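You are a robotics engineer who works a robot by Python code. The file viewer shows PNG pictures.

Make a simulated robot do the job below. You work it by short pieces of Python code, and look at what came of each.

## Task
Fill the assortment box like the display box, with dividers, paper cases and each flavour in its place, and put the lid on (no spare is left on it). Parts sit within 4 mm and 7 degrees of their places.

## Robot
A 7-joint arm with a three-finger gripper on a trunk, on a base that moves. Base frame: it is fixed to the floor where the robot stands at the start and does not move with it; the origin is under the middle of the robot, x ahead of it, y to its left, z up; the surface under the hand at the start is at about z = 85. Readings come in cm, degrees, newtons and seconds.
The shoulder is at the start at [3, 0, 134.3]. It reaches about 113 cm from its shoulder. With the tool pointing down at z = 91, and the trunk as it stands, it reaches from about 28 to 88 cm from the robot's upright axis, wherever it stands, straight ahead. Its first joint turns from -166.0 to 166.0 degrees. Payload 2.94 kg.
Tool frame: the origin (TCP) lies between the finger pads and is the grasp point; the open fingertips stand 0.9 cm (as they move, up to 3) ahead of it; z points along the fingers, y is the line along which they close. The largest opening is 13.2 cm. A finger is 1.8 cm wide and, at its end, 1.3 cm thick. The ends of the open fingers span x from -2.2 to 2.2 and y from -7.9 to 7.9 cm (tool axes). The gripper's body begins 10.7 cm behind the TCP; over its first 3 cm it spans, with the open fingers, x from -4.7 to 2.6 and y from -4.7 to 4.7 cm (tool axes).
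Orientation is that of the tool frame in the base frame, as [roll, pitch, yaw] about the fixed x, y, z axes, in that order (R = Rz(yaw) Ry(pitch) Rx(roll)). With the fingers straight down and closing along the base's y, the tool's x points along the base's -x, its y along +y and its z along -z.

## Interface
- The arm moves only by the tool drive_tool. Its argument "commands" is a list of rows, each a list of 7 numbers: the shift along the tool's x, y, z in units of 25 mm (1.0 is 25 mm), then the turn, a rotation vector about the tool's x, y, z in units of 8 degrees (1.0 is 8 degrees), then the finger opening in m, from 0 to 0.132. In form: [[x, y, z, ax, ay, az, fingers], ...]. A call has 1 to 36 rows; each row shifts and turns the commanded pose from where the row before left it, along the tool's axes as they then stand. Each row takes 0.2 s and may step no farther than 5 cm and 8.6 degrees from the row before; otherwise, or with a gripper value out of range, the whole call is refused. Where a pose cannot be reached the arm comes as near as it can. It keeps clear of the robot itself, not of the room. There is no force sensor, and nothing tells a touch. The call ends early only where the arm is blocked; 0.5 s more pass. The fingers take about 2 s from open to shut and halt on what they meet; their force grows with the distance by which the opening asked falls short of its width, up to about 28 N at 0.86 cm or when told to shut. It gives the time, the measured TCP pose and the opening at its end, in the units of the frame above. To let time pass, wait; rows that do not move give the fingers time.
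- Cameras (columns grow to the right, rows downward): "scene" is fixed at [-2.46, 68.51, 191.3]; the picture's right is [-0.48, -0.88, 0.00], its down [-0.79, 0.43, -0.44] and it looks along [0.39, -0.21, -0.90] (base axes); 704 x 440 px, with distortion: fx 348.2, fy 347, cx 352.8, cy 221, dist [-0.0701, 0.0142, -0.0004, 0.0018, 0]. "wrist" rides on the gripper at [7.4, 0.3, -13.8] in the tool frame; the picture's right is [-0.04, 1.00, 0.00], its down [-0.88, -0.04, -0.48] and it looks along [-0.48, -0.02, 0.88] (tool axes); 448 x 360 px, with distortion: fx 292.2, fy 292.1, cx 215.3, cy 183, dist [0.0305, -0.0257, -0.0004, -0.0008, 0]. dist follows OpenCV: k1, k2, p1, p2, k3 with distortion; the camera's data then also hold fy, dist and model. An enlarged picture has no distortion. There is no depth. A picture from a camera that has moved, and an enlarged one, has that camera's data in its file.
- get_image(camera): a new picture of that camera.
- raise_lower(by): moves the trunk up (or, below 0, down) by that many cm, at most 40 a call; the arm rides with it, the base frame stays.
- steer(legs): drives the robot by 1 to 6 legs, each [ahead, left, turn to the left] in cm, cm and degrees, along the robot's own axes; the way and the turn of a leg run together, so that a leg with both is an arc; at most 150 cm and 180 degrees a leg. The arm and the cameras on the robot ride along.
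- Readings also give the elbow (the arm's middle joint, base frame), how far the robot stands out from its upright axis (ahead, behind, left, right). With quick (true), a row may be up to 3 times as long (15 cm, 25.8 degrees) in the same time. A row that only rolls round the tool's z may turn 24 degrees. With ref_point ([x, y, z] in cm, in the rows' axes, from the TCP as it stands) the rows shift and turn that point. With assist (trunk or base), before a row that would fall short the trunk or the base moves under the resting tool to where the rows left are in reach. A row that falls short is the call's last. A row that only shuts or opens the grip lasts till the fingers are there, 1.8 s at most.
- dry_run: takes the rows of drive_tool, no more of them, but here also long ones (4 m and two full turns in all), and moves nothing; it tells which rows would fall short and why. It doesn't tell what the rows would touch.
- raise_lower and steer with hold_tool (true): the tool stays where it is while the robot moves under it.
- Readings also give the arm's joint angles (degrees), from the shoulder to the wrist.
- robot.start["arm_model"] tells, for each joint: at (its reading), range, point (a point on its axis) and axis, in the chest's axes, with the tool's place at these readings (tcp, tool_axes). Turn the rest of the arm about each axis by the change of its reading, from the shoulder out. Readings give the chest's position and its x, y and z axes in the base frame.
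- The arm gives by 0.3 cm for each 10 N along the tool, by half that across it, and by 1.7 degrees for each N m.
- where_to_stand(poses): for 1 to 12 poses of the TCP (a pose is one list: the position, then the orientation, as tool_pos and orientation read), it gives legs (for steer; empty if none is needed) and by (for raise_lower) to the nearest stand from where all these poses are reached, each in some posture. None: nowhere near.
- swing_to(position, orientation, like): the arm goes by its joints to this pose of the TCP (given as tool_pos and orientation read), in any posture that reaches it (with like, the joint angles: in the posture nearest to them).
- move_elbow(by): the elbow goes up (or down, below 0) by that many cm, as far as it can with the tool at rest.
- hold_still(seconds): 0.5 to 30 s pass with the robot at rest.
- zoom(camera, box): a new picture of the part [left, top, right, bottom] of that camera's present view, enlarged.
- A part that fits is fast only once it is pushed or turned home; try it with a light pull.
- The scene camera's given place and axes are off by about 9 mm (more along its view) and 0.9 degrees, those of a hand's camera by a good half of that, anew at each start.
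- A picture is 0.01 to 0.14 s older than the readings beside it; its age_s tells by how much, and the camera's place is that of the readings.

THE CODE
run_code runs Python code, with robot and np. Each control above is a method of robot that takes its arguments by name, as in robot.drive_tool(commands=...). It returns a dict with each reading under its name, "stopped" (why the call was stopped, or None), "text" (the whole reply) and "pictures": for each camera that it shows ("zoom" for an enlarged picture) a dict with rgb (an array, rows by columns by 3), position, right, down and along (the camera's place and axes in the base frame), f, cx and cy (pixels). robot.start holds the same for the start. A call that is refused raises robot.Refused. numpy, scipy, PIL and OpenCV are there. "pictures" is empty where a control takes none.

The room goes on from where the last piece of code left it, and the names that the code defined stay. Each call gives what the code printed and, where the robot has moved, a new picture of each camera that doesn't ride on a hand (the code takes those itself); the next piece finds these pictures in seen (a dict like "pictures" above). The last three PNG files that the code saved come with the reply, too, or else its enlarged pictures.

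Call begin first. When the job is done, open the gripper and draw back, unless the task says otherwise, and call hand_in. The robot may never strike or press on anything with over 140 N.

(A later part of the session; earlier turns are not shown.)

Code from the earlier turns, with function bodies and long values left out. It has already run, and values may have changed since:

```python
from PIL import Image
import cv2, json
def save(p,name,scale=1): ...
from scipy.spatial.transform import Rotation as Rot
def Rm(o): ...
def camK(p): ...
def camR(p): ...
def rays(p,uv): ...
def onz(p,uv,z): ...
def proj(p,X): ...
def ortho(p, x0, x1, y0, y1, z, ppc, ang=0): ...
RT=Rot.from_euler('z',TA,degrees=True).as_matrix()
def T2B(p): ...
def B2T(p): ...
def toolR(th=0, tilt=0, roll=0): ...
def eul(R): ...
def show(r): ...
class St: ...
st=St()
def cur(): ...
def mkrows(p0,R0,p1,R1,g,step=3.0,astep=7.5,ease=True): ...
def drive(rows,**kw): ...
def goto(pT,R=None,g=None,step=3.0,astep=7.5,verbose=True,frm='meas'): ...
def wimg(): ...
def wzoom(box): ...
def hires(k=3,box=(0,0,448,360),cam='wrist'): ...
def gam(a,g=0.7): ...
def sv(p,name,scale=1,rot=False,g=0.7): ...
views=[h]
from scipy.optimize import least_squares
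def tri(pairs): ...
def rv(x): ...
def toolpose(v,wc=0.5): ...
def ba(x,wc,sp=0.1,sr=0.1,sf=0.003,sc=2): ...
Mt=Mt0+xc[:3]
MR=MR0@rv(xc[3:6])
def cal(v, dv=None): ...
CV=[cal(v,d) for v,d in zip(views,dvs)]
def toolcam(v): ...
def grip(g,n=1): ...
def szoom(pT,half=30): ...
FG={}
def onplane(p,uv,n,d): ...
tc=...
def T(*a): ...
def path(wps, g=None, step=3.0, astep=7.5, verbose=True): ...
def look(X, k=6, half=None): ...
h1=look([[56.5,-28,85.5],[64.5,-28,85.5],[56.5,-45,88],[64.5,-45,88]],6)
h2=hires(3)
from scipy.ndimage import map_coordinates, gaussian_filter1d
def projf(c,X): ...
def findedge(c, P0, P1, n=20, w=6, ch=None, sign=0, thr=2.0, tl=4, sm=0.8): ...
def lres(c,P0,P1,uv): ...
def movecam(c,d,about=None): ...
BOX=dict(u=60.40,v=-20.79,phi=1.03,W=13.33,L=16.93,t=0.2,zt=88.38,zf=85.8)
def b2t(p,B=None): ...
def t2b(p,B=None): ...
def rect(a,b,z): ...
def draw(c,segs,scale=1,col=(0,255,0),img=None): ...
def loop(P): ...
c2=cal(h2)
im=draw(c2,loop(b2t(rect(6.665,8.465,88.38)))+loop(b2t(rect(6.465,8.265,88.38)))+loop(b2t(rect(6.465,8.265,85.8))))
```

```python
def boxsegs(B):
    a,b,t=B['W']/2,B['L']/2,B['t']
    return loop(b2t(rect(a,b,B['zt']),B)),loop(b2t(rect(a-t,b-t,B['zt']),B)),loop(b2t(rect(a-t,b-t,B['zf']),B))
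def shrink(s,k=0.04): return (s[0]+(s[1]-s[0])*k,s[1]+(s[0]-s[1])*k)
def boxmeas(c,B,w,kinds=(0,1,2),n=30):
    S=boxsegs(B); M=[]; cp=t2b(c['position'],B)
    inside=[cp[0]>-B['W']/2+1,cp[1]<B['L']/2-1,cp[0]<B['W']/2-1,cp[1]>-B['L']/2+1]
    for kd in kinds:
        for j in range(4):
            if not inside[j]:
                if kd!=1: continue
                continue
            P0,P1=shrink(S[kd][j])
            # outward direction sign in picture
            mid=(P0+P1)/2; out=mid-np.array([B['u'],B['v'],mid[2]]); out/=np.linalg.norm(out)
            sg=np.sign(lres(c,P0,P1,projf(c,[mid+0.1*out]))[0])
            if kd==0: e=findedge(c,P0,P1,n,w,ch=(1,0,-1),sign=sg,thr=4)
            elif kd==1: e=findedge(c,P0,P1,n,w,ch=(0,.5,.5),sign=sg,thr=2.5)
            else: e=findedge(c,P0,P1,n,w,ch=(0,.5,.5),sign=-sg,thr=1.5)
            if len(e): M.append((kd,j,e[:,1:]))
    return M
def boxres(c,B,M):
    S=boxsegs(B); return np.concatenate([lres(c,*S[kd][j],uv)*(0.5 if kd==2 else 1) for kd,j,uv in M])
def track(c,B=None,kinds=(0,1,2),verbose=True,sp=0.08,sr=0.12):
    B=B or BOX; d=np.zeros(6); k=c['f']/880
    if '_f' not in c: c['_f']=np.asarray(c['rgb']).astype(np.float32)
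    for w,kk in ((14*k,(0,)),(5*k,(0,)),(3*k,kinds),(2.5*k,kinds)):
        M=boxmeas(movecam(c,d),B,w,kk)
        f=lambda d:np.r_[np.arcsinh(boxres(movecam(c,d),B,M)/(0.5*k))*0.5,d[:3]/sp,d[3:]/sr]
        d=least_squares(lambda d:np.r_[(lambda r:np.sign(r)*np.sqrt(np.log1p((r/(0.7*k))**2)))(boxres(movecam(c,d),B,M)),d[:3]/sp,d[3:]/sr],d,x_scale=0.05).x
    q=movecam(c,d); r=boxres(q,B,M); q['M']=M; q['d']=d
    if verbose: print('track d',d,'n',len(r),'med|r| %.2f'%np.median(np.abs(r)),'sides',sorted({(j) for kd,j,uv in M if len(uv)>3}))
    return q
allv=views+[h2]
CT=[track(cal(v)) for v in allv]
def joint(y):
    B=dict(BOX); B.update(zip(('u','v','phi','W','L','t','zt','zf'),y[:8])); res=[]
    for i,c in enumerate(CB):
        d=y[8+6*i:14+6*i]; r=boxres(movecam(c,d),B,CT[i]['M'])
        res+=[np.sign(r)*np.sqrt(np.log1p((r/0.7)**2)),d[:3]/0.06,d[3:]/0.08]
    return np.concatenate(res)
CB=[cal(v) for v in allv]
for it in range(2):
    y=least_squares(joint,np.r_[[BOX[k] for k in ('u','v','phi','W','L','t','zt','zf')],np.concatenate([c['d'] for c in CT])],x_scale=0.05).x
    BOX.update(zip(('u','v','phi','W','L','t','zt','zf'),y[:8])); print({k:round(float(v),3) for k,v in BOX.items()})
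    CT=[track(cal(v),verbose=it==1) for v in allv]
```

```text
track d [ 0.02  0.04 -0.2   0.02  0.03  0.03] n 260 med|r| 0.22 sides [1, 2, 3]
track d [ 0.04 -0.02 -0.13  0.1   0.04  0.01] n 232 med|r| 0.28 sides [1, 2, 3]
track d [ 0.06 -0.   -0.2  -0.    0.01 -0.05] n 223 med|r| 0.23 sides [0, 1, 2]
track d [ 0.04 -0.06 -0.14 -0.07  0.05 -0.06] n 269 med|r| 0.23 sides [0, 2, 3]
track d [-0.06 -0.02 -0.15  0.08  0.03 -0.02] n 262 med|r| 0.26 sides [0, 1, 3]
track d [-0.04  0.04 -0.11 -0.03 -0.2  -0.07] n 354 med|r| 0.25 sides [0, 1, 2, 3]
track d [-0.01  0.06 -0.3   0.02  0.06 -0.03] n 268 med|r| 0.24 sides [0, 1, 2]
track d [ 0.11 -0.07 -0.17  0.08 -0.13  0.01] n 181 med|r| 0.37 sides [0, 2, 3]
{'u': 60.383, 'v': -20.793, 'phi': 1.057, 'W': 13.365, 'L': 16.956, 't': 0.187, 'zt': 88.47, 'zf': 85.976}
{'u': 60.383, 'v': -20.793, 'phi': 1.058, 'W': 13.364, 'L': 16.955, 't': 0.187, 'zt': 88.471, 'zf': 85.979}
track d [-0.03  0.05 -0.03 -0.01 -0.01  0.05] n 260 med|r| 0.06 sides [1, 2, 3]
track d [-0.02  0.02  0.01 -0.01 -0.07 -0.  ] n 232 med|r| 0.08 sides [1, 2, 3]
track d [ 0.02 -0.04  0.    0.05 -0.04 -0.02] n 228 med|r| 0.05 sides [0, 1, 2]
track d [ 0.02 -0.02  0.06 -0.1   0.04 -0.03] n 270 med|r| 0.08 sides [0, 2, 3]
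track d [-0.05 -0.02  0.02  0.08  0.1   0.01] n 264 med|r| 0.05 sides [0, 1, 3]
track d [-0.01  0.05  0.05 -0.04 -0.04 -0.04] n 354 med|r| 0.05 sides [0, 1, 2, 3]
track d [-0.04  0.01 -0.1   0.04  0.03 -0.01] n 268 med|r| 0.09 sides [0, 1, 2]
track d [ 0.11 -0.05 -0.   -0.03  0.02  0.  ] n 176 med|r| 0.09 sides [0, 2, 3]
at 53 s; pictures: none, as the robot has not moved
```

```python
np.set_printoptions(precision=3)
c2=CT[7]; c1=movecam(cal(h1),c2['d'])
def crop(c,X,half=60,scale=4,segs=(),g=0.6):
    uv=projf(c,X).mean(0); hx,hy=(half,half) if np.isscalar(half) else half
    M=np.array([[scale,0,-(uv[0]-hx)*scale],[0,scale,-(uv[1]-hy)*scale]])
    q=dict(c); q.pop('_f',None); q['rgb']=cv2.warpAffine(np.asarray(c['rgb']),M,(int(2*hx*scale),int(2*hy*scale)),flags=cv2.INTER_CUBIC)
    q['f']=c['f']*scale; q['cx']=c['cx']*scale+M[0,2]; q['cy']=c['cy']*scale+M[1,2]
    return q
def stretch(a):
    a=np.asarray(a).astype(float); lo,hi=np.percentile(a,[0.5,99.7]); return (np.clip((a-lo)/(hi-lo),0,1)*255).astype(np.uint8)
q1=crop(c1,b2t([-2.2,-8.1,86.7]),50,6); q2=crop(c1,b2t([2.2,-8.1,86.7]),50,6)
Image.fromarray(np.hstack([stretch(q1['rgb']),stretch(q2['rgb'])])).save('a.png')
def bplane(c,uv,axis,val):
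    n=rv([0,0,BOX['phi']])[:,axis]; p=np.zeros(3); p[axis]=val
    return t2b(onplane(c,uv,n,n@b2t(p)))
# dividers
print('L1',T((CT[0],(229,218)),(CT[3],(505,690)),(CT[5],(170,101)),(CT[4],(986,553)),(c2,(360,645))),T((CT[0],(331,599)),(CT[3],(894,673)),(CT[4],(1138,97)),(c2,(966,617))))
print('L2',T((CT[0],(145,224)),(CT[3],(514,749)),(CT[5],(75,108)),(c2,(384,736))),T((CT[3],(889,734)),(CT[4],(1235,110)),(c2,(954,712))))
print('S1',T((CT[0],(78,279)),(CT[3],(562,802)),(c2,(461,814))),T((CT[3],(844,792)),(CT[4],(1305,183)),(c2,(882,798))))
print('S2',T((CT[0],(0,282)),(CT[3],(569,852)),(c2,(477,887))),T((CT[3],(841,843)),(c2,(876,874))))
```

```text
L1 (array([ 52.444, -35.149,  87.613]), array([0.01, 0.05, 0.03, 0.07, 0.01])) (array([ 68.837, -34.805,  87.655]), array([0.03, 0.02, 0.02, 0.03]))
L2 (array([ 52.52 , -38.298,  87.637]), array([0.01, 0.01, 0.01, 0.03])) (array([ 68.874, -37.903,  87.808]), array([0.01, 0.  , 0.01]))
S1 (array([ 54.36 , -41.441,  87.656]), array([0.01, 0.01, 0.  ])) (array([ 67.151, -41.161,  87.757]), array([0.02, 0.01, 0.01]))
S2 (array([ 54.407, -44.564,  87.646]), array([0.11, 0.04, 0.07])) (array([ 67.078, -43.823,  88.244]), array([0., 0.]))
at 53 s; pictures: a.png
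```

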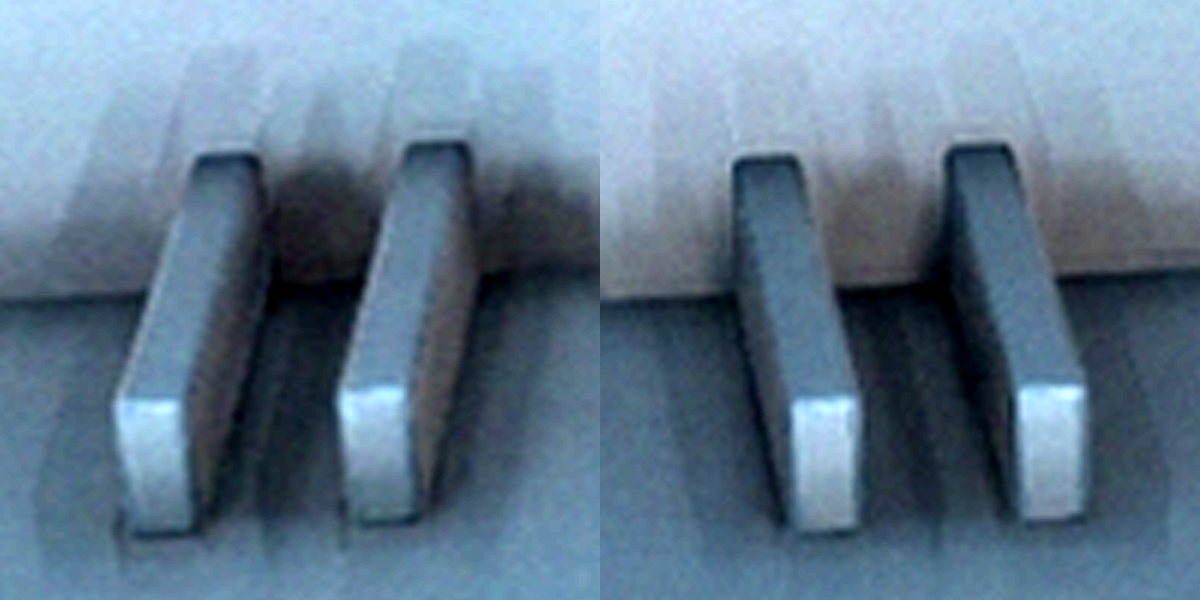

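```python
Li=BOX['L']/2-BOX['t']; Wi=BOX['W']/2-BOX['t']
print('rib top at wall',bplane(q1,[(130,532),(195,530),(352,522),(416,519)],1,-Li),bplane(q2,[(793-600,532),(857-600,529),(1020-600,521),(1084-600,518)],1,-Li))
print('rib foot front',bplane(q1,[(195,153),(258,151),(404,143),(468,141)],2,BOX['zf']),bplane(q2,[(734-600,157),(798-600,155),(948-600,145),(1012-600,143)],2,BOX['zf']))
zt=87.66
print('L1 top',onz(c1,[(146,587),(144,599),(167,586),(167,597),(553,569),(554,580),(578,567),(579,579)],zt))
print('S1 top',onz(c1,[(228,935),(228,943),(249,934),(249,943),(513,923),(513,932),(536,922),(536,932)],zt))
for nm,pts in dict(L1=[(360,645),(966,617)],L2=[(384,736),(954,712)],S1=[(461,814),(882,798)],S2=[(477,887),(876,874)]).items():
    P=onz(c2,pts,zt); d=P[1]-P[0]; print(nm,P.mean(0),np.linalg.norm(d),np.degrees(np.arctan2(d[1],d[0])))
# heights on the +v face of L1
n=np.array([-np.sin(np.radians(1.1)),np.cos(np.radians(1.1)),0]); P=onz(c1,[(167,586)],zt)[0]
print('L1 face',onplane(c1,[(176,512),(172,545),(541,493),(548,528)],n,n@P))
P=onz(c1,[(249,934)],zt)[0]
print('S1 face',onplane(c1,[(253,845),(250,891)],n,n@P))
```

```text
rib top at wall [[-2.491 -8.291 87.514]
 [-2.358 -8.291 87.523]
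 [-2.039 -8.291 87.527]
 [-1.91  -8.291 87.53 ]] [[ 1.912 -8.291 87.525]
 [ 2.039 -8.291 87.528]
 [ 2.365 -8.291 87.534]
 [ 2.492 -8.291 87.537]]
rib foot front [[-2.481 -8.006 85.979]
 [-2.346 -8.009 85.979]
 [-2.033 -8.01  85.979]
 [-1.896 -8.013 85.979]] [[ 1.913 -8.009 85.979]
 [ 2.048 -8.013 85.979]
 [ 2.366 -8.009 85.979]
 [ 2.501 -8.013 85.979]]
L1 top [[ 57.749 -34.937  87.66 ]
 [ 57.705 -35.131  87.66 ]
 [ 58.036 -34.932  87.66 ]
 [ 58.021 -35.111  87.66 ]
 [ 63.266 -34.856  87.66 ]
 [ 63.283 -35.033  87.66 ]
 [ 63.602 -34.836  87.66 ]
 [ 63.62  -35.03   87.66 ]]
S1 top [[ 58.433 -41.327  87.66 ]
 [ 58.422 -41.492  87.66 ]
 [ 58.756 -41.318  87.66 ]
 [ 58.744 -41.503  87.66 ]
 [ 62.781 -41.238  87.66 ]
 [ 62.783 -41.422  87.66 ]
 [ 63.13  -41.23   87.66 ]
 [ 63.133 -41.435  87.66 ]]
L1 [ 60.662 -34.974  87.66 ] 16.408363750110254 0.989380729642161
L2 [ 60.743 -38.171  87.66 ] 16.398519661294056 0.9444523589240514
S1 [ 60.771 -41.338  87.66 ] 12.819711240137496 0.8620883432181262
S2 [ 60.853 -44.559  87.66 ] 12.829133637582121 0.64068757975804
L1 face [[ 58.001 -34.933  85.722]
 [ 58.018 -34.932  86.619]
 [ 63.306 -34.831  85.694]
 [ 63.305 -34.831  86.654]]
S1 face [[ 58.733 -41.318  85.68 ]
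 [ 58.73  -41.319  86.734]]
at 53 s; pictures: none, as the robot has not moved
```

```python
print('wall/floor',onz(CT[0],[(402,3),(412,72)],0.37),onz(c2,[(0,363),(165,355)],0.37),onz(CT[3],[(0,418),(360,399)],0.37),onz(CT[4],[(778,595),(706,915)],0.37))
print('table edge',onz(c2,[(345,897),(1150,870),(212,498)],85.37),onz(CT[3],[(468,863),(1140,840),(360,399)],85.37))
z=robot.zoom(camera='scene',box=[370,20,500,150]); sv(z['pictures']['zoom'],'a.png',2)
```

```text
wall/floor [[ 39.163 -48.254   0.37 ]
 [ 46.338 -48.267   0.37 ]] [[-21.22  -49.719   0.37 ]
 [ -0.251 -49.544   0.37 ]] [[-34.079 -49.968   0.37 ]
 [ 17.466 -49.272   0.37 ]] [[ -0.427 -49.83    0.37 ]
 [-73.737 -50.903   0.37 ]]
table edge [[ 48.823 -47.608  85.37 ]
 [ 77.661 -47.238  85.37 ]
 [ 48.308 -31.587  85.37 ]] [[ 48.769 -47.629  85.37 ]
 [ 82.695 -47.13   85.37 ]
 [ 47.961 -22.809  85.37 ]]
at 53 s; pictures: a.png
```

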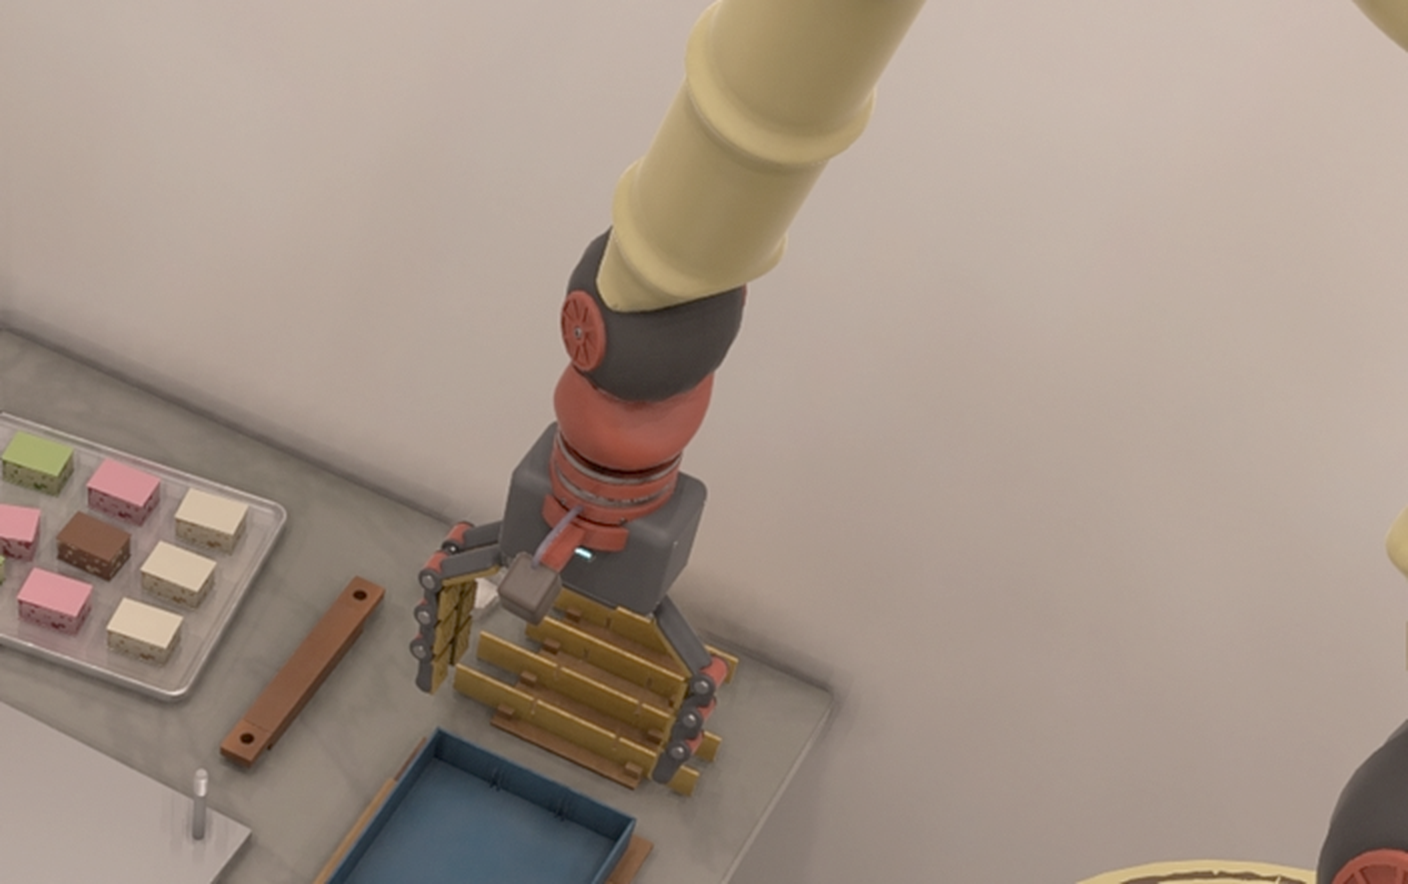

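```python
TIP=2.5
path([([60.4,-29,99],None),([59.4,-33,99],toolR(1.0))],g=1.8)
path([([59.45,-35.0,92.5],None)])
h=hires(3); c=cal(h); sv(h,'a.png')
print(c['pt'])
```

```text
at [ 59.4 -33.   99. ] err [-0.02  -0.071 -0.07 ] rot [ 0. -0.  0.] g 1.84 q [ 36.  25.  37.  96.   0.  22. -38.]
at [ 59.45 -35.    92.5 ] err [-0.087 -0.001  0.01 ] rot [0.1   0.002 0.   ] g 1.84 q [ 38.  32.  38.  91.   0.  19. -39.]
[ 59.329 -34.987  92.44 ]
at 59 s; pictures: scene, a.png
```

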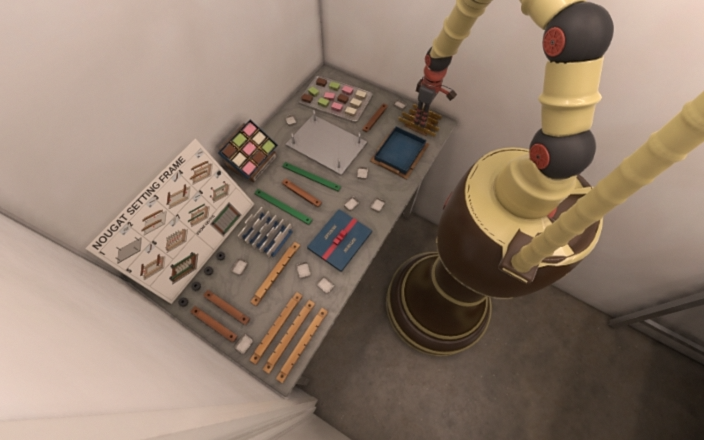

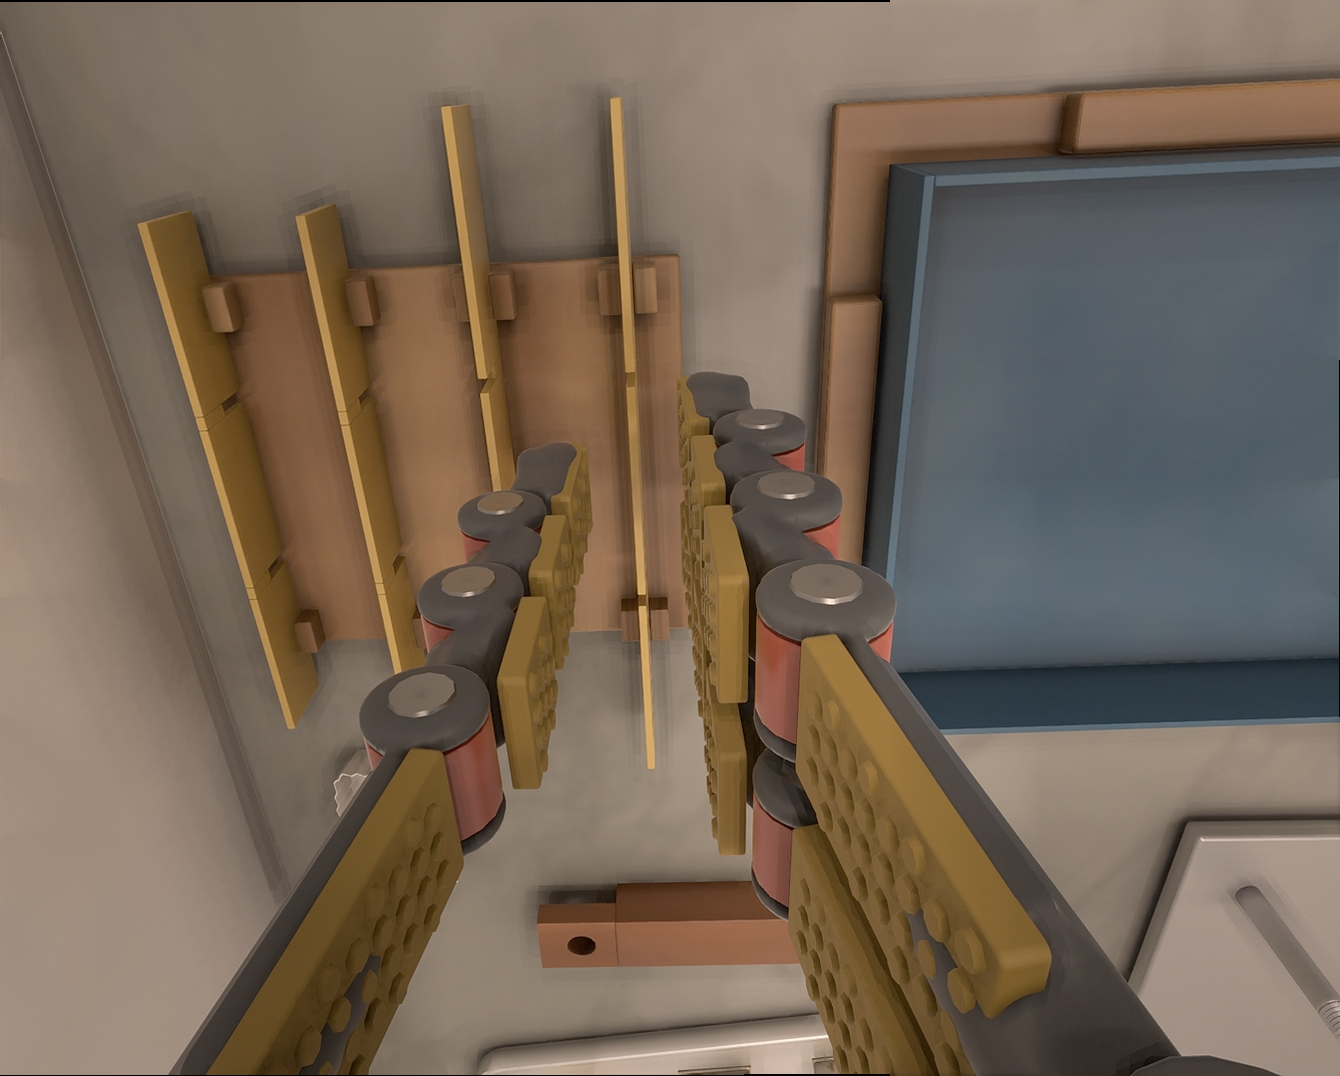

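```python
def tf(c,X): return (np.asarray(X)-c['pt'])@c['Rt']
P=onz(c,[(616,98),(651,768)],87.66); print(P,tf(c,P),np.linalg.norm(P[1]-P[0]))
P=onz(c,[(446,108),(143,226),(291,727)],87.66); print(P)
print('wall?',onz(c,[(0,35),(283,895)],85.37))
h6=look([[56,-35,86],[57,-35,86]],6); c6=cal(h6)
q=crop(c6,[56.6,-35.05,86.3],(90,80),5); Image.fromarray(stretch(q['rgb'])).save('a.png')
```

```text
[[ 52.412 -35.2    87.66 ]
 [ 68.865 -34.889  87.66 ]] [[ 6.916 -0.104  4.785]
 [-9.54  -0.066  4.773]] 16.455864902947813
[[ 52.497 -38.42   87.66 ]
 [ 54.454 -44.778  87.66 ]
 [ 67.22  -44.515  87.66 ]]
wall? [[ 50.962 -47.895  85.37 ]
 [ 76.294 -47.551  85.37 ]]
at 59 s; pictures: a.png
```

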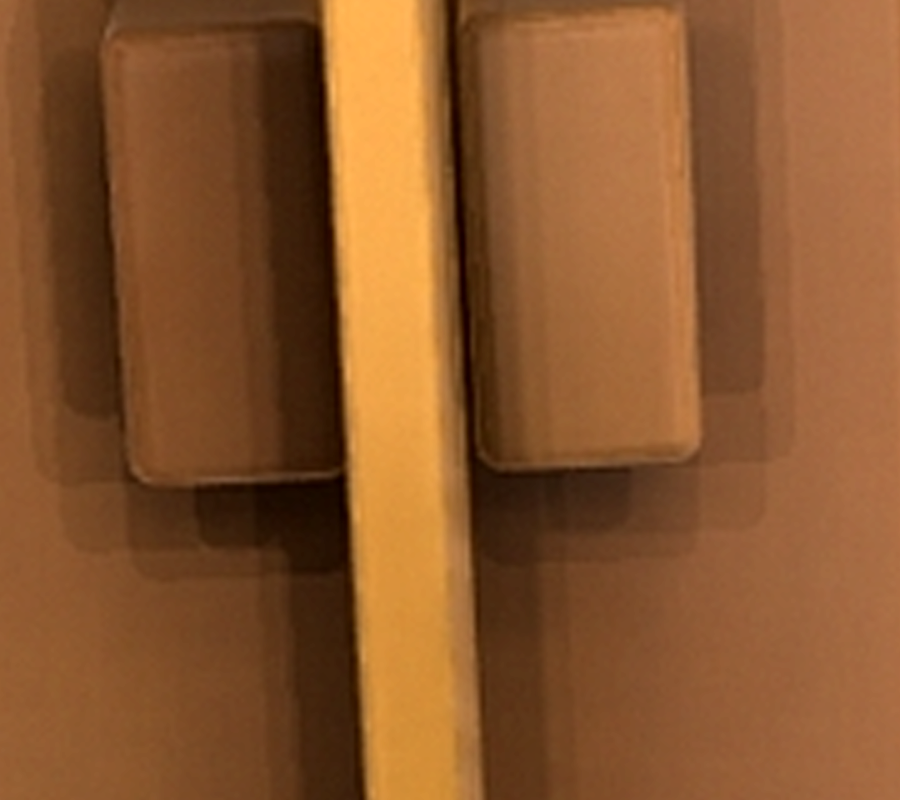

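```python
def nudge(d=(0,0,0),rot=(0,0,0),step=1.0,verbose=False,**k):
    return path([(B2T(st.p)+np.asarray(d,float),RT@rv(rot)@RT.T@st.R)],step=step,verbose=verbose,**k)
def divline(c,P0,P1,w=8,n=24):
    # both top edges of a divider near the segment P0-P1 (same z); returns centre line (point, angle), width
    P0=np.asarray(P0,float);P1=np.asarray(P1,float); z=P0[2]
    for ww in (w,w*0.4):
        t=(P1-P0)/np.linalg.norm(P1-P0); nrm=np.array([-t[1],t[0],0]); fits=[]
        for sd in (-1,1):
            a,b=P0+sd*0.095*nrm,P1+sd*0.095*nrm
            sg=np.sign(lres(c,a,b,projf(c,[(a+b)/2-sd*0.1*nrm]))[0])
            e=findedge(c,a,b,n,ww*c['f']/880,ch=(.6,.6,-.2),sign=sg,thr=3)
            X=onz(c,e[:,1:],z); s_=(X-P0)@t; o=(X-P0)@nrm
            f=least_squares(lambda p:(p[0]+p[1]*s_-o)/0.005,[np.median(o),0],loss='cauchy').x
            fits.append(f); 
        f=np.mean(fits,0); Ln=np.linalg.norm(P1-P0); wd=(fits[1]-fits[0])@[1,Ln/2]
        P0,P1=P0+f[0]*nrm,P1+(f[0]+f[1]*Ln)*nrm
    return P0,P1,wd,np.degrees(fits[1][1]-fits[0][1])
nudge([0,-0.03,-3.4],verbose=True)
h=hires(3,(150,0,300,300)); c=cal(h); sv(h,'a.png')
a,b,wd,da=divline(c,[52.8,-35.19,87.66],[68,-34.9,87.66]); print(tf(c,[a,b]),wd,da,c['pt'])
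```

```text
at [ 59.45 -35.03  89.1 ] err [-0.104 -0.019 -0.18 ] rot [0.1   0.002 0.   ] g 1.84 q [ 38.  36.  39.  88.   0.  16. -39.]
[[ 6.522 -0.042  1.285]
 [-8.681  0.008  1.287]] 0.19097897188225965 0.025227232476318858 [ 59.32  -35.014  88.946]
at 60 s; pictures: scene, a.png
```

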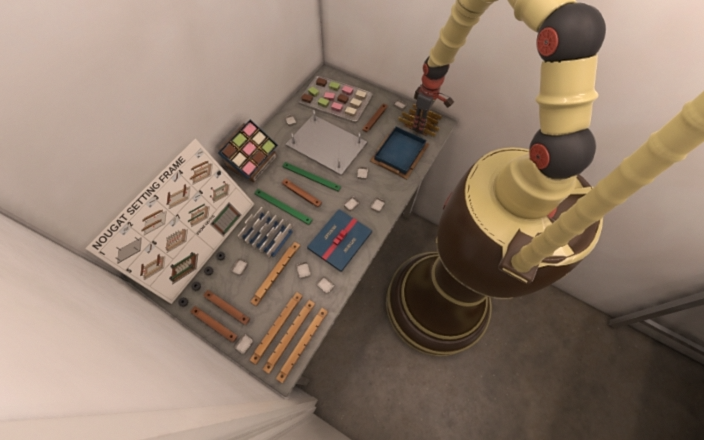

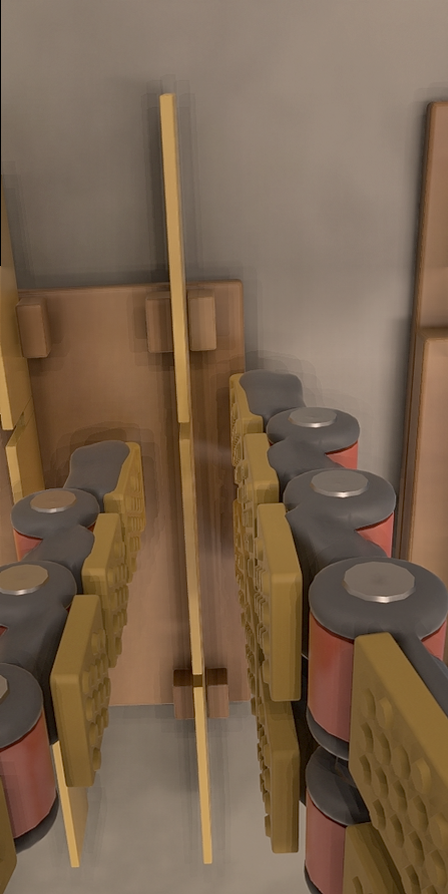

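```python
print(grip(0.6,1),grip(0,3))
h0=hires(3,(150,0,300,300))
nudge([0,0,1.2],step=0.4); nudge([0,0,3],step=1.5,verbose=True)
h=hires(3,(150,0,300,300)); c=cal(h); sv(np.hstack([h0['rgb'],h['rgb']]),'a.png')
tc=toolcam(h0); a,b,wd,da=divline(tc,[6.6,-0.04,1.29],[3,-0.04,1.29]); print(a,b,wd,da)
tc=toolcam(h); a,b,wd,da=divline(tc,[6.6,-0.04,1.29],[3,-0.04,1.29]); print(a,b,wd,da)
```

```text
0.66 0.18
at [ 59.45 -35.03  93.3 ] err [-0.253  0.021  0.05 ] rot [ 0.198  0.103 -0.   ] g 0.18 q [ 38.  31.  38.  91.   0.  20. -39.]
[ 6.6   -0.109  1.29 ] [ 3.    -0.055  1.29 ] 0.20736152984490197 1.0445698406633002
[ 6.6   -0.074  1.29 ] [ 3.   -0.05  1.29] 0.2376210726793391 -0.03562183448392799
at 65 s; pictures: scene, a.png
```

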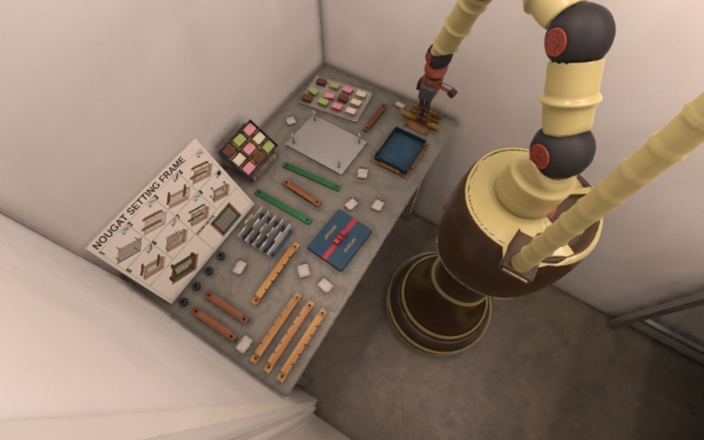

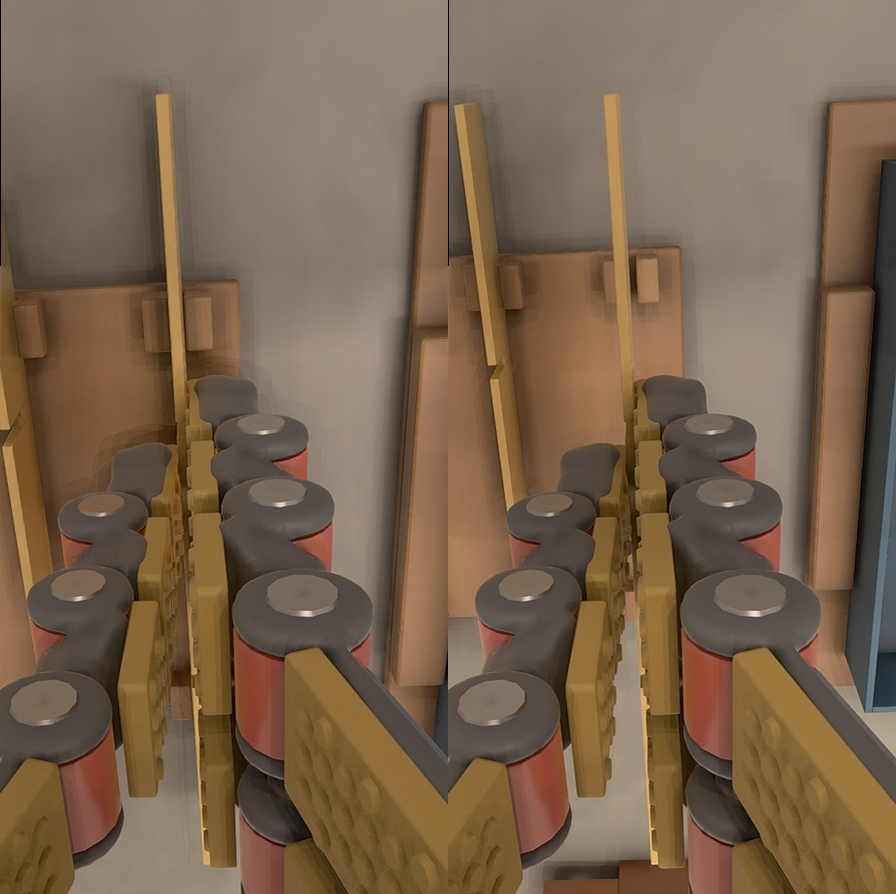

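```python
P=b2t([2.2,1.3,92.3])
path([([59.45,-35,95],None),([P[0],P[1],95],toolR(-90+BOX['phi'])),(P,None)],step=2,astep=6)
h=hires(3); c=track(cal(h)); sv(h,'a.png')
h6=hires(6,(190,10,230,300)); 
tc=toolcam(h6)
q1=crop(tc,[6.9,0,2],(70,70),4); q2=crop(tc,[-9.5,0,1.3],(70,70),4)
Image.fromarray(np.hstack([stretch(q1['rgb']),stretch(q2['rgb'])])).save('b.png')
print(t2b(c['pt']))
```

```text
at [ 62.559 -19.453  92.3  ] err [-0.142 -0.06   0.01 ] rot [-0.006  0.3    0.042] g 0.18 q [20. 28. 41. 97. -0. 14. 69.]
track d [ 0.052  0.091 -0.014 -0.153 -0.023 -0.022] n 185 med|r| 0.07 sides [0, 2, 3]
[ 2.127  1.369 92.23 ]
at 71 s; pictures: scene, a.png, b.png
```

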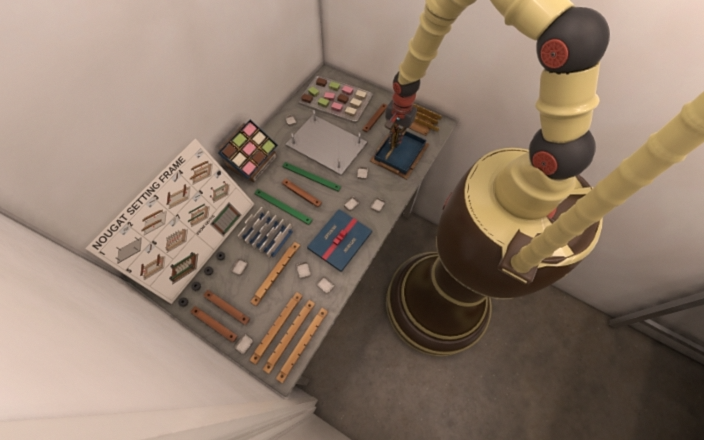

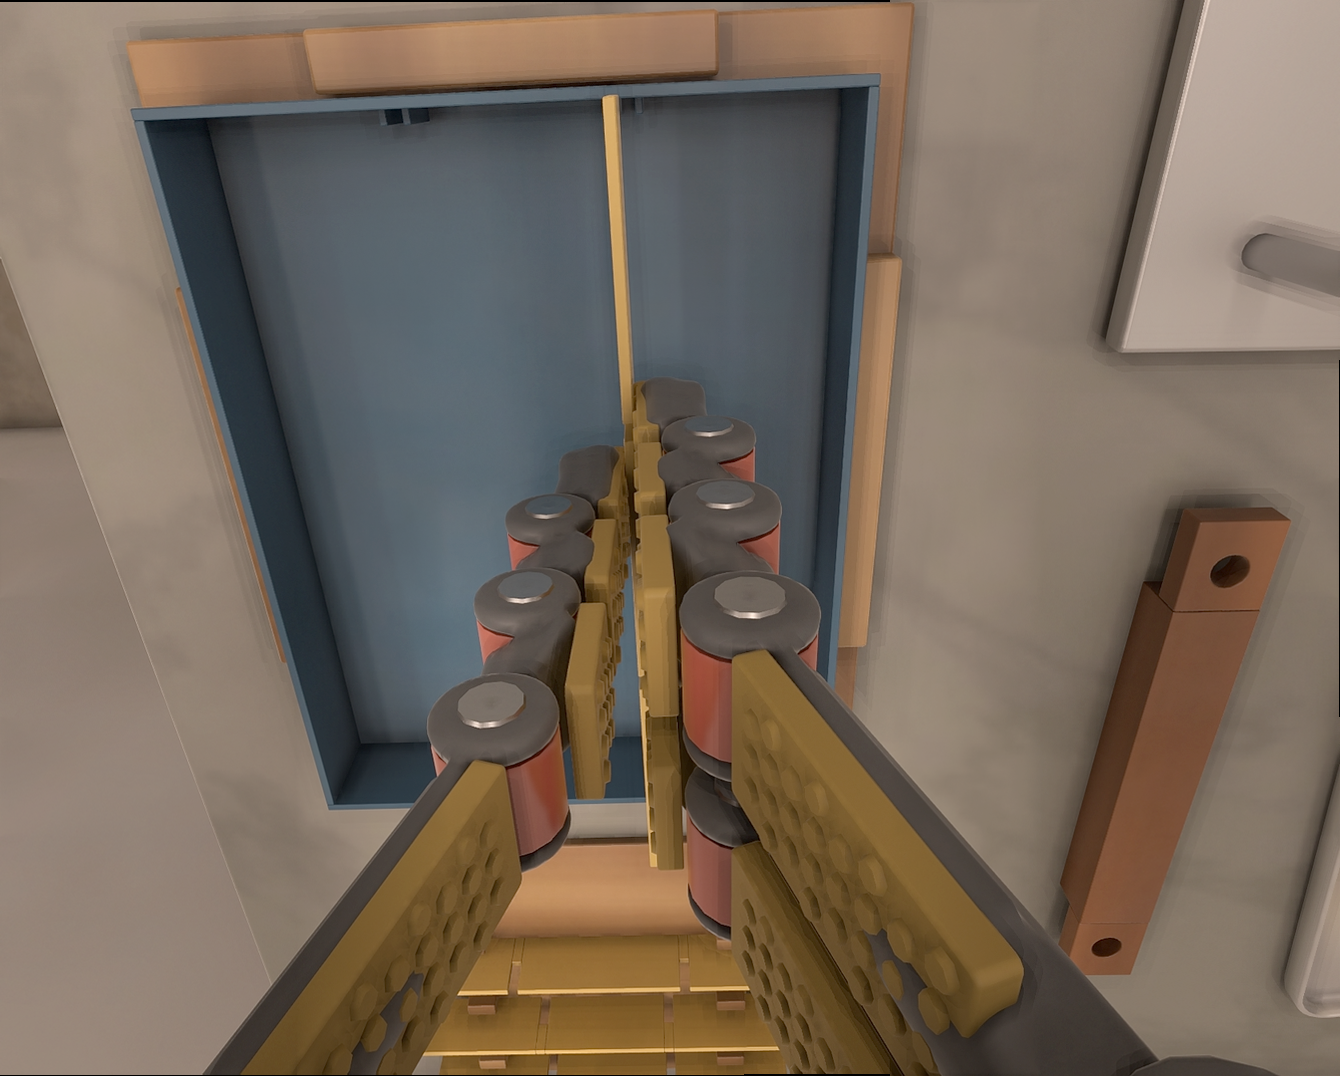

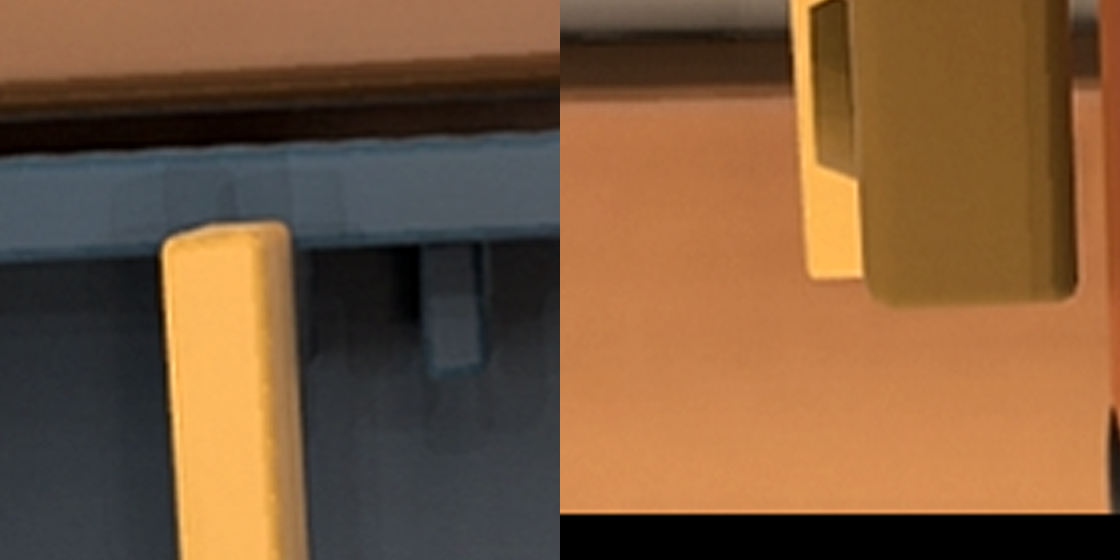

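```python
for zt_ in (1.2,1.29):
    a=onz(q1,[(163,240),(256,234)],zt_); b=onz(q2,[(250,278)],zt_); print(a,b,np.linalg.norm(a[0]-b[0]),onz(q1,[(288,222)],zt_+1.97))
def edgefit(c,P0,P1,sd,ch=(.6,.3,-.6),w=8,n=30):
    P0=np.asarray(P0,float);P1=np.asarray(P1,float)
    sg=np.sign(lres(c,P0,P1,projf(c,[(P0+P1)/2-sd*np.array([0,0.1,0])]))[0])
    e=findedge(c,P0,P1,n,w,ch=ch,sign=sg,thr=3); X=onz(c,e[:,1:],P0[2])
    f=least_squares(lambda p:(p[0]+p[1]*X[:,0]-X[:,1])/0.003,[np.median(X[:,1]),0],loss='cauchy').x
    return f,len(X),np.median(np.abs(f[0]+f[1]*X[:,0]-X[:,1]))
print('-y top',edgefit(tc,[6.7,-0.17,1.25],[3,-0.17,1.25],-1))
print('+y bottom',edgefit(tc,[6.7,0.03,3.22],[3,0.03,3.22],1))
```

```text
[[ 6.991 -0.192  1.2  ]
 [ 6.994 -0.016  1.2  ]] [[-9.378 -0.086  1.2  ]] 16.369091677783015 [[ 6.989 -0.014  3.17 ]]
[[ 6.99  -0.196  1.29 ]
 [ 6.993 -0.019  1.29 ]] [[-9.477 -0.089  1.29 ]] 16.467653511927963 [[ 6.988 -0.017  3.26 ]]
-y top (array([-0.156, -0.006]), 30, np.float64(0.00020055206281416327))
+y bottom (array([ 0.031, -0.006]), 30, np.float64(0.000439864012500504))
at 71 s; pictures: none, as the robot has not moved
```

```python
def boxmeas(c,B,w,kinds=(0,1,2),n=30):
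    S=boxsegs(B); M=[]; cp=t2b(c['position'],B)
    ins=[cp[0]+B['W']/2,B['L']/2-cp[1],B['W']/2-cp[0],cp[1]+B['L']/2]
    for kd in kinds:
        for j in range(4):
            if (kd==0 and ins[j]<0.3) or (kd==2 and ins[j]<2.5): continue
            P0,P1=shrink(S[kd][j])
            mid=(P0+P1)/2; out=mid-np.array([B['u'],B['v'],mid[2]]); out/=np.linalg.norm(out)
            sg=np.sign(lres(c,P0,P1,projf(c,[mid+0.1*out]))[0])
            if kd==0: e=findedge(c,P0,P1,n,w,ch=(1,0,-1),sign=sg,thr=4)
            elif kd==1: e=findedge(c,P0,P1,n,w,ch=(0,.5,.5),sign=sg,thr=2.5)
            else: e=findedge(c,P0,P1,n,w,ch=(0,.5,.5),sign=-sg,thr=1.5)
            if len(e): M.append((kd,j,e[:,1:]))
    return M
def ft(c,X): return np.asarray(X)@c['Rt'].T+c['pt']
HD=np.array([[6.99,-0.102,3.20],[-9.41,0.007,3.20]])   # bottom ends, tool frame
def measure(target,verbose=True):
    h=hires(3,(0,0,448,300)); c=track(cal(h),verbose=False); st.c=c
    E=t2b(ft(c,HD)); tg=np.asarray(target,float)
    d=tg.mean(0)-E[:,:2].mean(0)
    a=E[0,:2]-E[1,:2]; b=tg[0]-tg[1]; ang=np.degrees(np.arctan2(a[0]*b[1]-a[1]*b[0],a@b))
    r=boxres(c,BOX,c['M'])
    if verbose: print('ends',E[0],E[1],'corr',d,'ang %.3f'%ang,'n',len(r),'res %.2f'%np.median(np.abs(r)),'roll',np.degrees(c['Rt'][:2,2]))
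    return E,d,ang
def correct(E,d,ang,dz=0,gain=1,step=0.5):
    ctr=b2t(E.mean(0)); off=st.c['pt']-ctr
    dd=rv([0,0,BOX['phi']])@np.r_[d*gain,0]+(rv([0,0,ang*gain])@off-off)+[0,0,dz]
    nudge(dd,[0,0,ang*gain],step=step)
    drive([[0,0,0,0,0,0,st.g]])
TG=[[2.2,8.2],[2.2,-8.2]]
for i in range(4):
    E,d,ang=measure(TG)
    if i<3: correct(E,d,ang)
```

```text
ends [ 2.011  8.342 89.008] [ 2.121 -8.057 89.058] corr [ 0.134 -0.142] ang -0.386 n 216 res 0.09 roll [-0.233 -0.178]
ends [ 2.226  8.126 88.985] [ 2.194 -8.274 89.028] corr [-0.01   0.074] ang 0.109 n 216 res 0.08 roll [-0.246 -0.153]
ends [ 2.233  8.129 88.983] [ 2.201 -8.271 89.024] corr [-0.017  0.071] ang 0.112 n 218 res 0.09 roll [-0.257 -0.149]
ends [ 2.229  8.256 89.027] [ 2.197 -8.144 89.067] corr [-0.013 -0.056] ang 0.113 n 220 res 0.09 roll [-0.248 -0.145]
at 73 s; pictures: scene, 302_zoom.png, 303_zoom.png, 304_zoom.png
```

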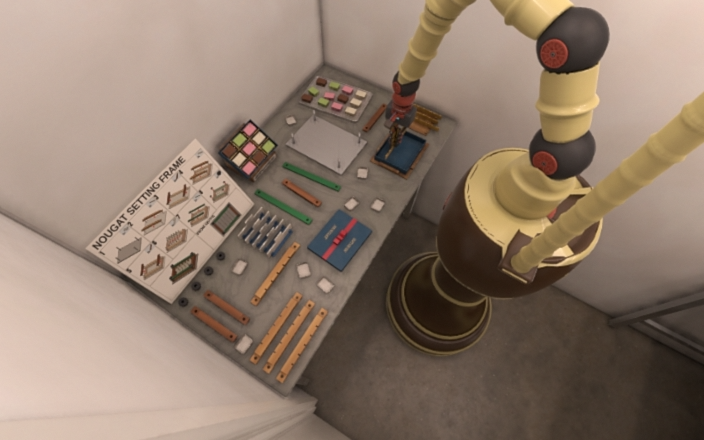

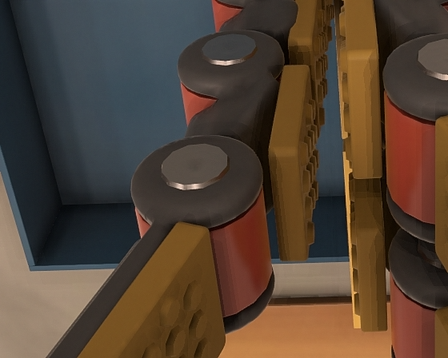

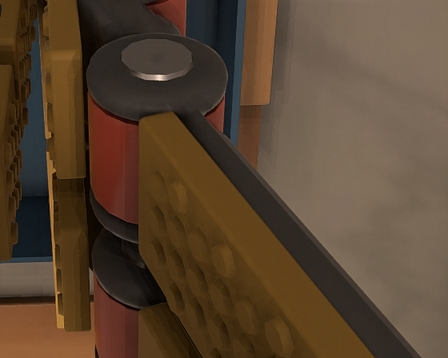

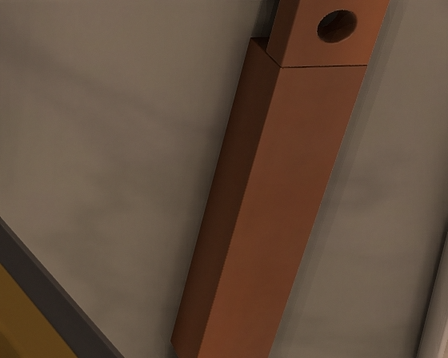

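```python
def peek(name='a.png',sc=0.6):
    sv(st.c['rgb'],name,sc)
correct(E,d,ang,dz=-0.35,gain=0.7); E,d,ang=measure(TG)
peek()
```

```text
ends [ 2.182  8.236 88.664] [ 2.149 -8.165 88.706] corr [ 0.034 -0.036] ang 0.118 n 215 res 0.09 roll [-0.235 -0.151]
at 74 s; pictures: scene, a.png
```

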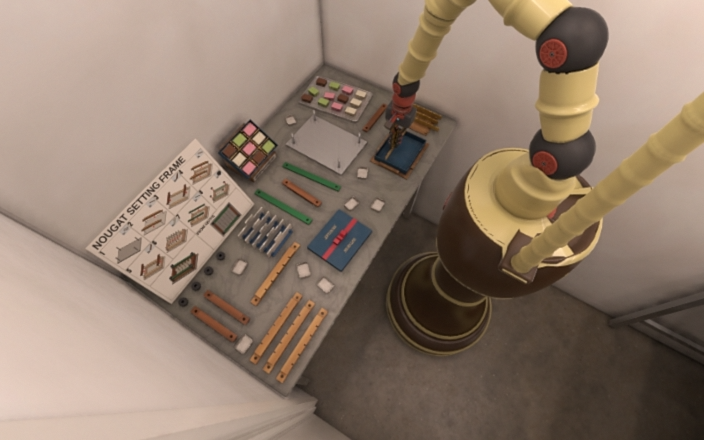

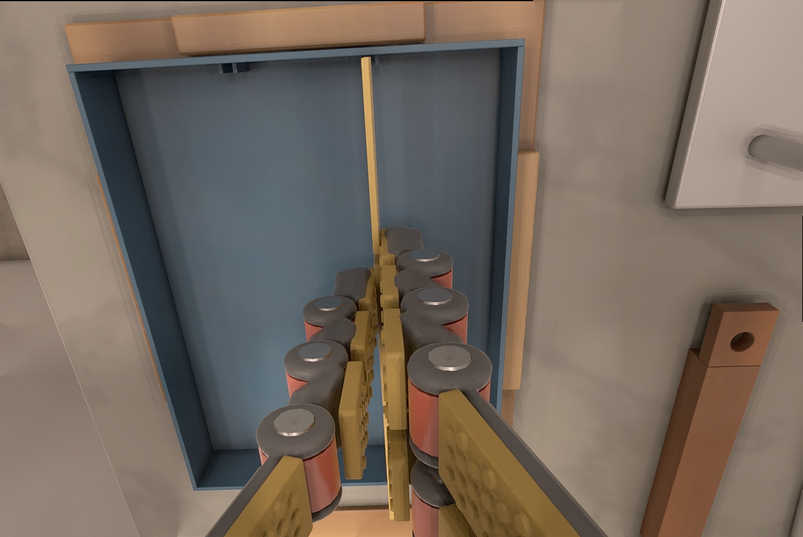

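```python
def inhand(c=None):
    c=c or st.c
    tc=dict(c); tc.update(position=Mt,right=MR[:,0],down=MR[:,1],along=MR[:,2])
    zt_=HD[0,2]-1.97; f=edgefit(tc,[HD[0,0]-0.3,HD[0,1]-0.095,zt_],[3,HD[0,1]-0.07,zt_],-1,w=6)[0]
    e=findedge(tc,[HD[0,0],HD[0,1]-0.03,zt_],[HD[0,0],HD[0,1]+0.03,zt_],3,12,ch=(.6,.3,-.6),tl=1)
    X=onz(tc,e[:,1:],zt_) if len(e) else np.full((1,3),np.nan)
    print('inhand: near y %.3f slope %.4f end x %.3f'%(f[0]+f[1]*HD[0,0]+0.095,f[1],X[:,0].mean()))
inhand()
correct(E,d,ang,dz=-0.45,gain=0.8); E,d,ang=measure(TG); inhand()
correct(E,d,ang,dz=-0.5,gain=0.6); E,d,ang=measure(TG); inhand()
def endview(name='a.png'):
    h6=hires(6,(190,10,230,60)); tc=toolcam(h6); q1=crop(tc,[HD[0,0],0,3],(90,70),4)
    Image.fromarray(stretch(gam(q1['rgb'],0.5))).save(name)
endview()
```

```text
inhand: near y -0.108 slope -0.0063 end x 7.016
ends [ 2.22   8.182 88.205] [ 2.327 -8.218 88.241] corr [-0.074  0.018] ang -0.372 n 223 res 0.10 roll [-0.321 -0.135]
inhand: near y -0.108 slope -0.0062 end x 7.014
ends [ 2.136  8.176 87.725] [ 2.244 -8.224 87.759] corr [0.01  0.024] ang -0.378 n 222 res 0.11 roll [-0.342 -0.13 ]
inhand: near y -0.108 slope -0.0062 end x 7.012
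at 76 s; pictures: scene, a.png
```

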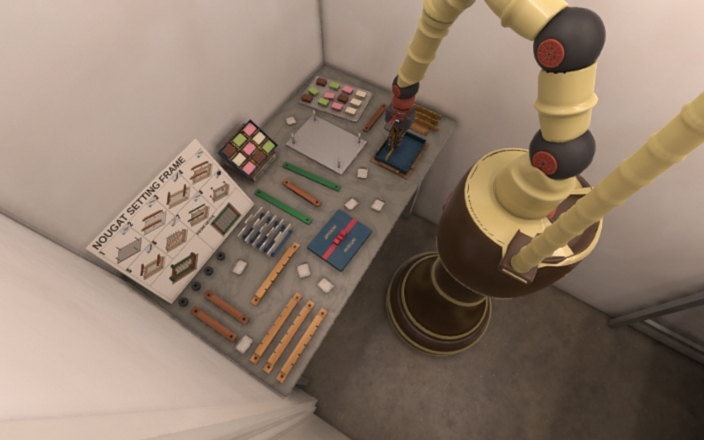

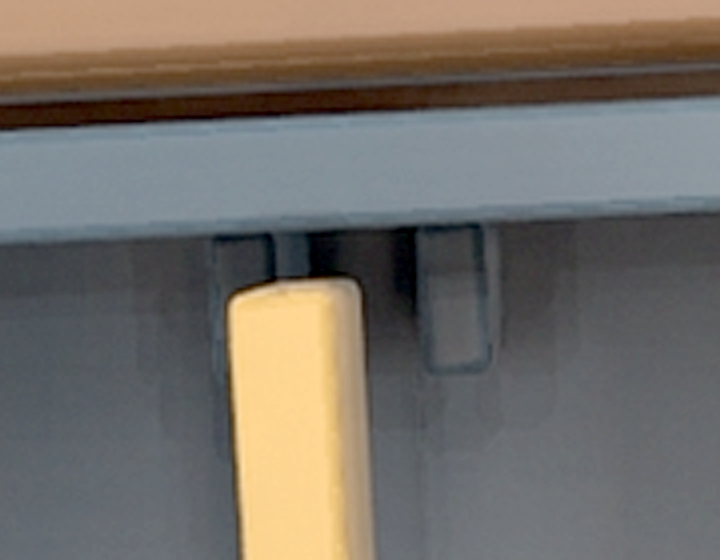

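```python
correct(E,d,-0.17); E,d,ang=measure(TG); inhand()
endview()
```

```text
ends [ 2.18   8.2   87.711] [ 2.145 -8.2   87.738] corr [0.037 0.   ] ang 0.122 n 223 res 0.11 roll [-0.342 -0.099]
inhand: near y -0.108 slope -0.0063 end x 7.012
at 77 s; pictures: scene, a.png
```

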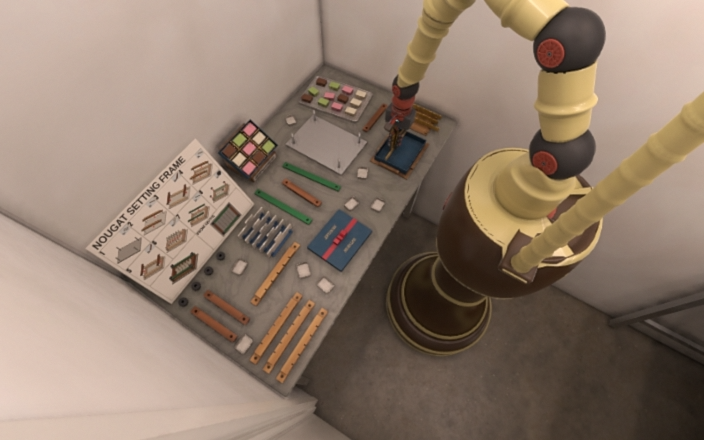

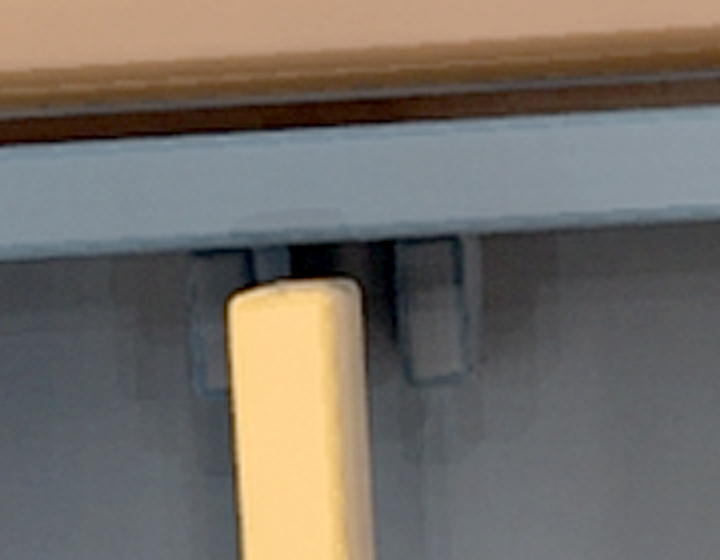

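```python
correct(E,d,0,dz=-0.35,gain=0.9,step=0.2); E,d,ang=measure(TG); inhand()
endview()
```

```text
ends [ 2.219  8.231 87.323] [ 2.189 -8.169 87.347] corr [-0.004 -0.031] ang 0.104 n 222 res 0.12 roll [-0.368 -0.092]
inhand: near y -0.108 slope -0.0063 end x 7.010
at 78 s; pictures: scene, a.png
```

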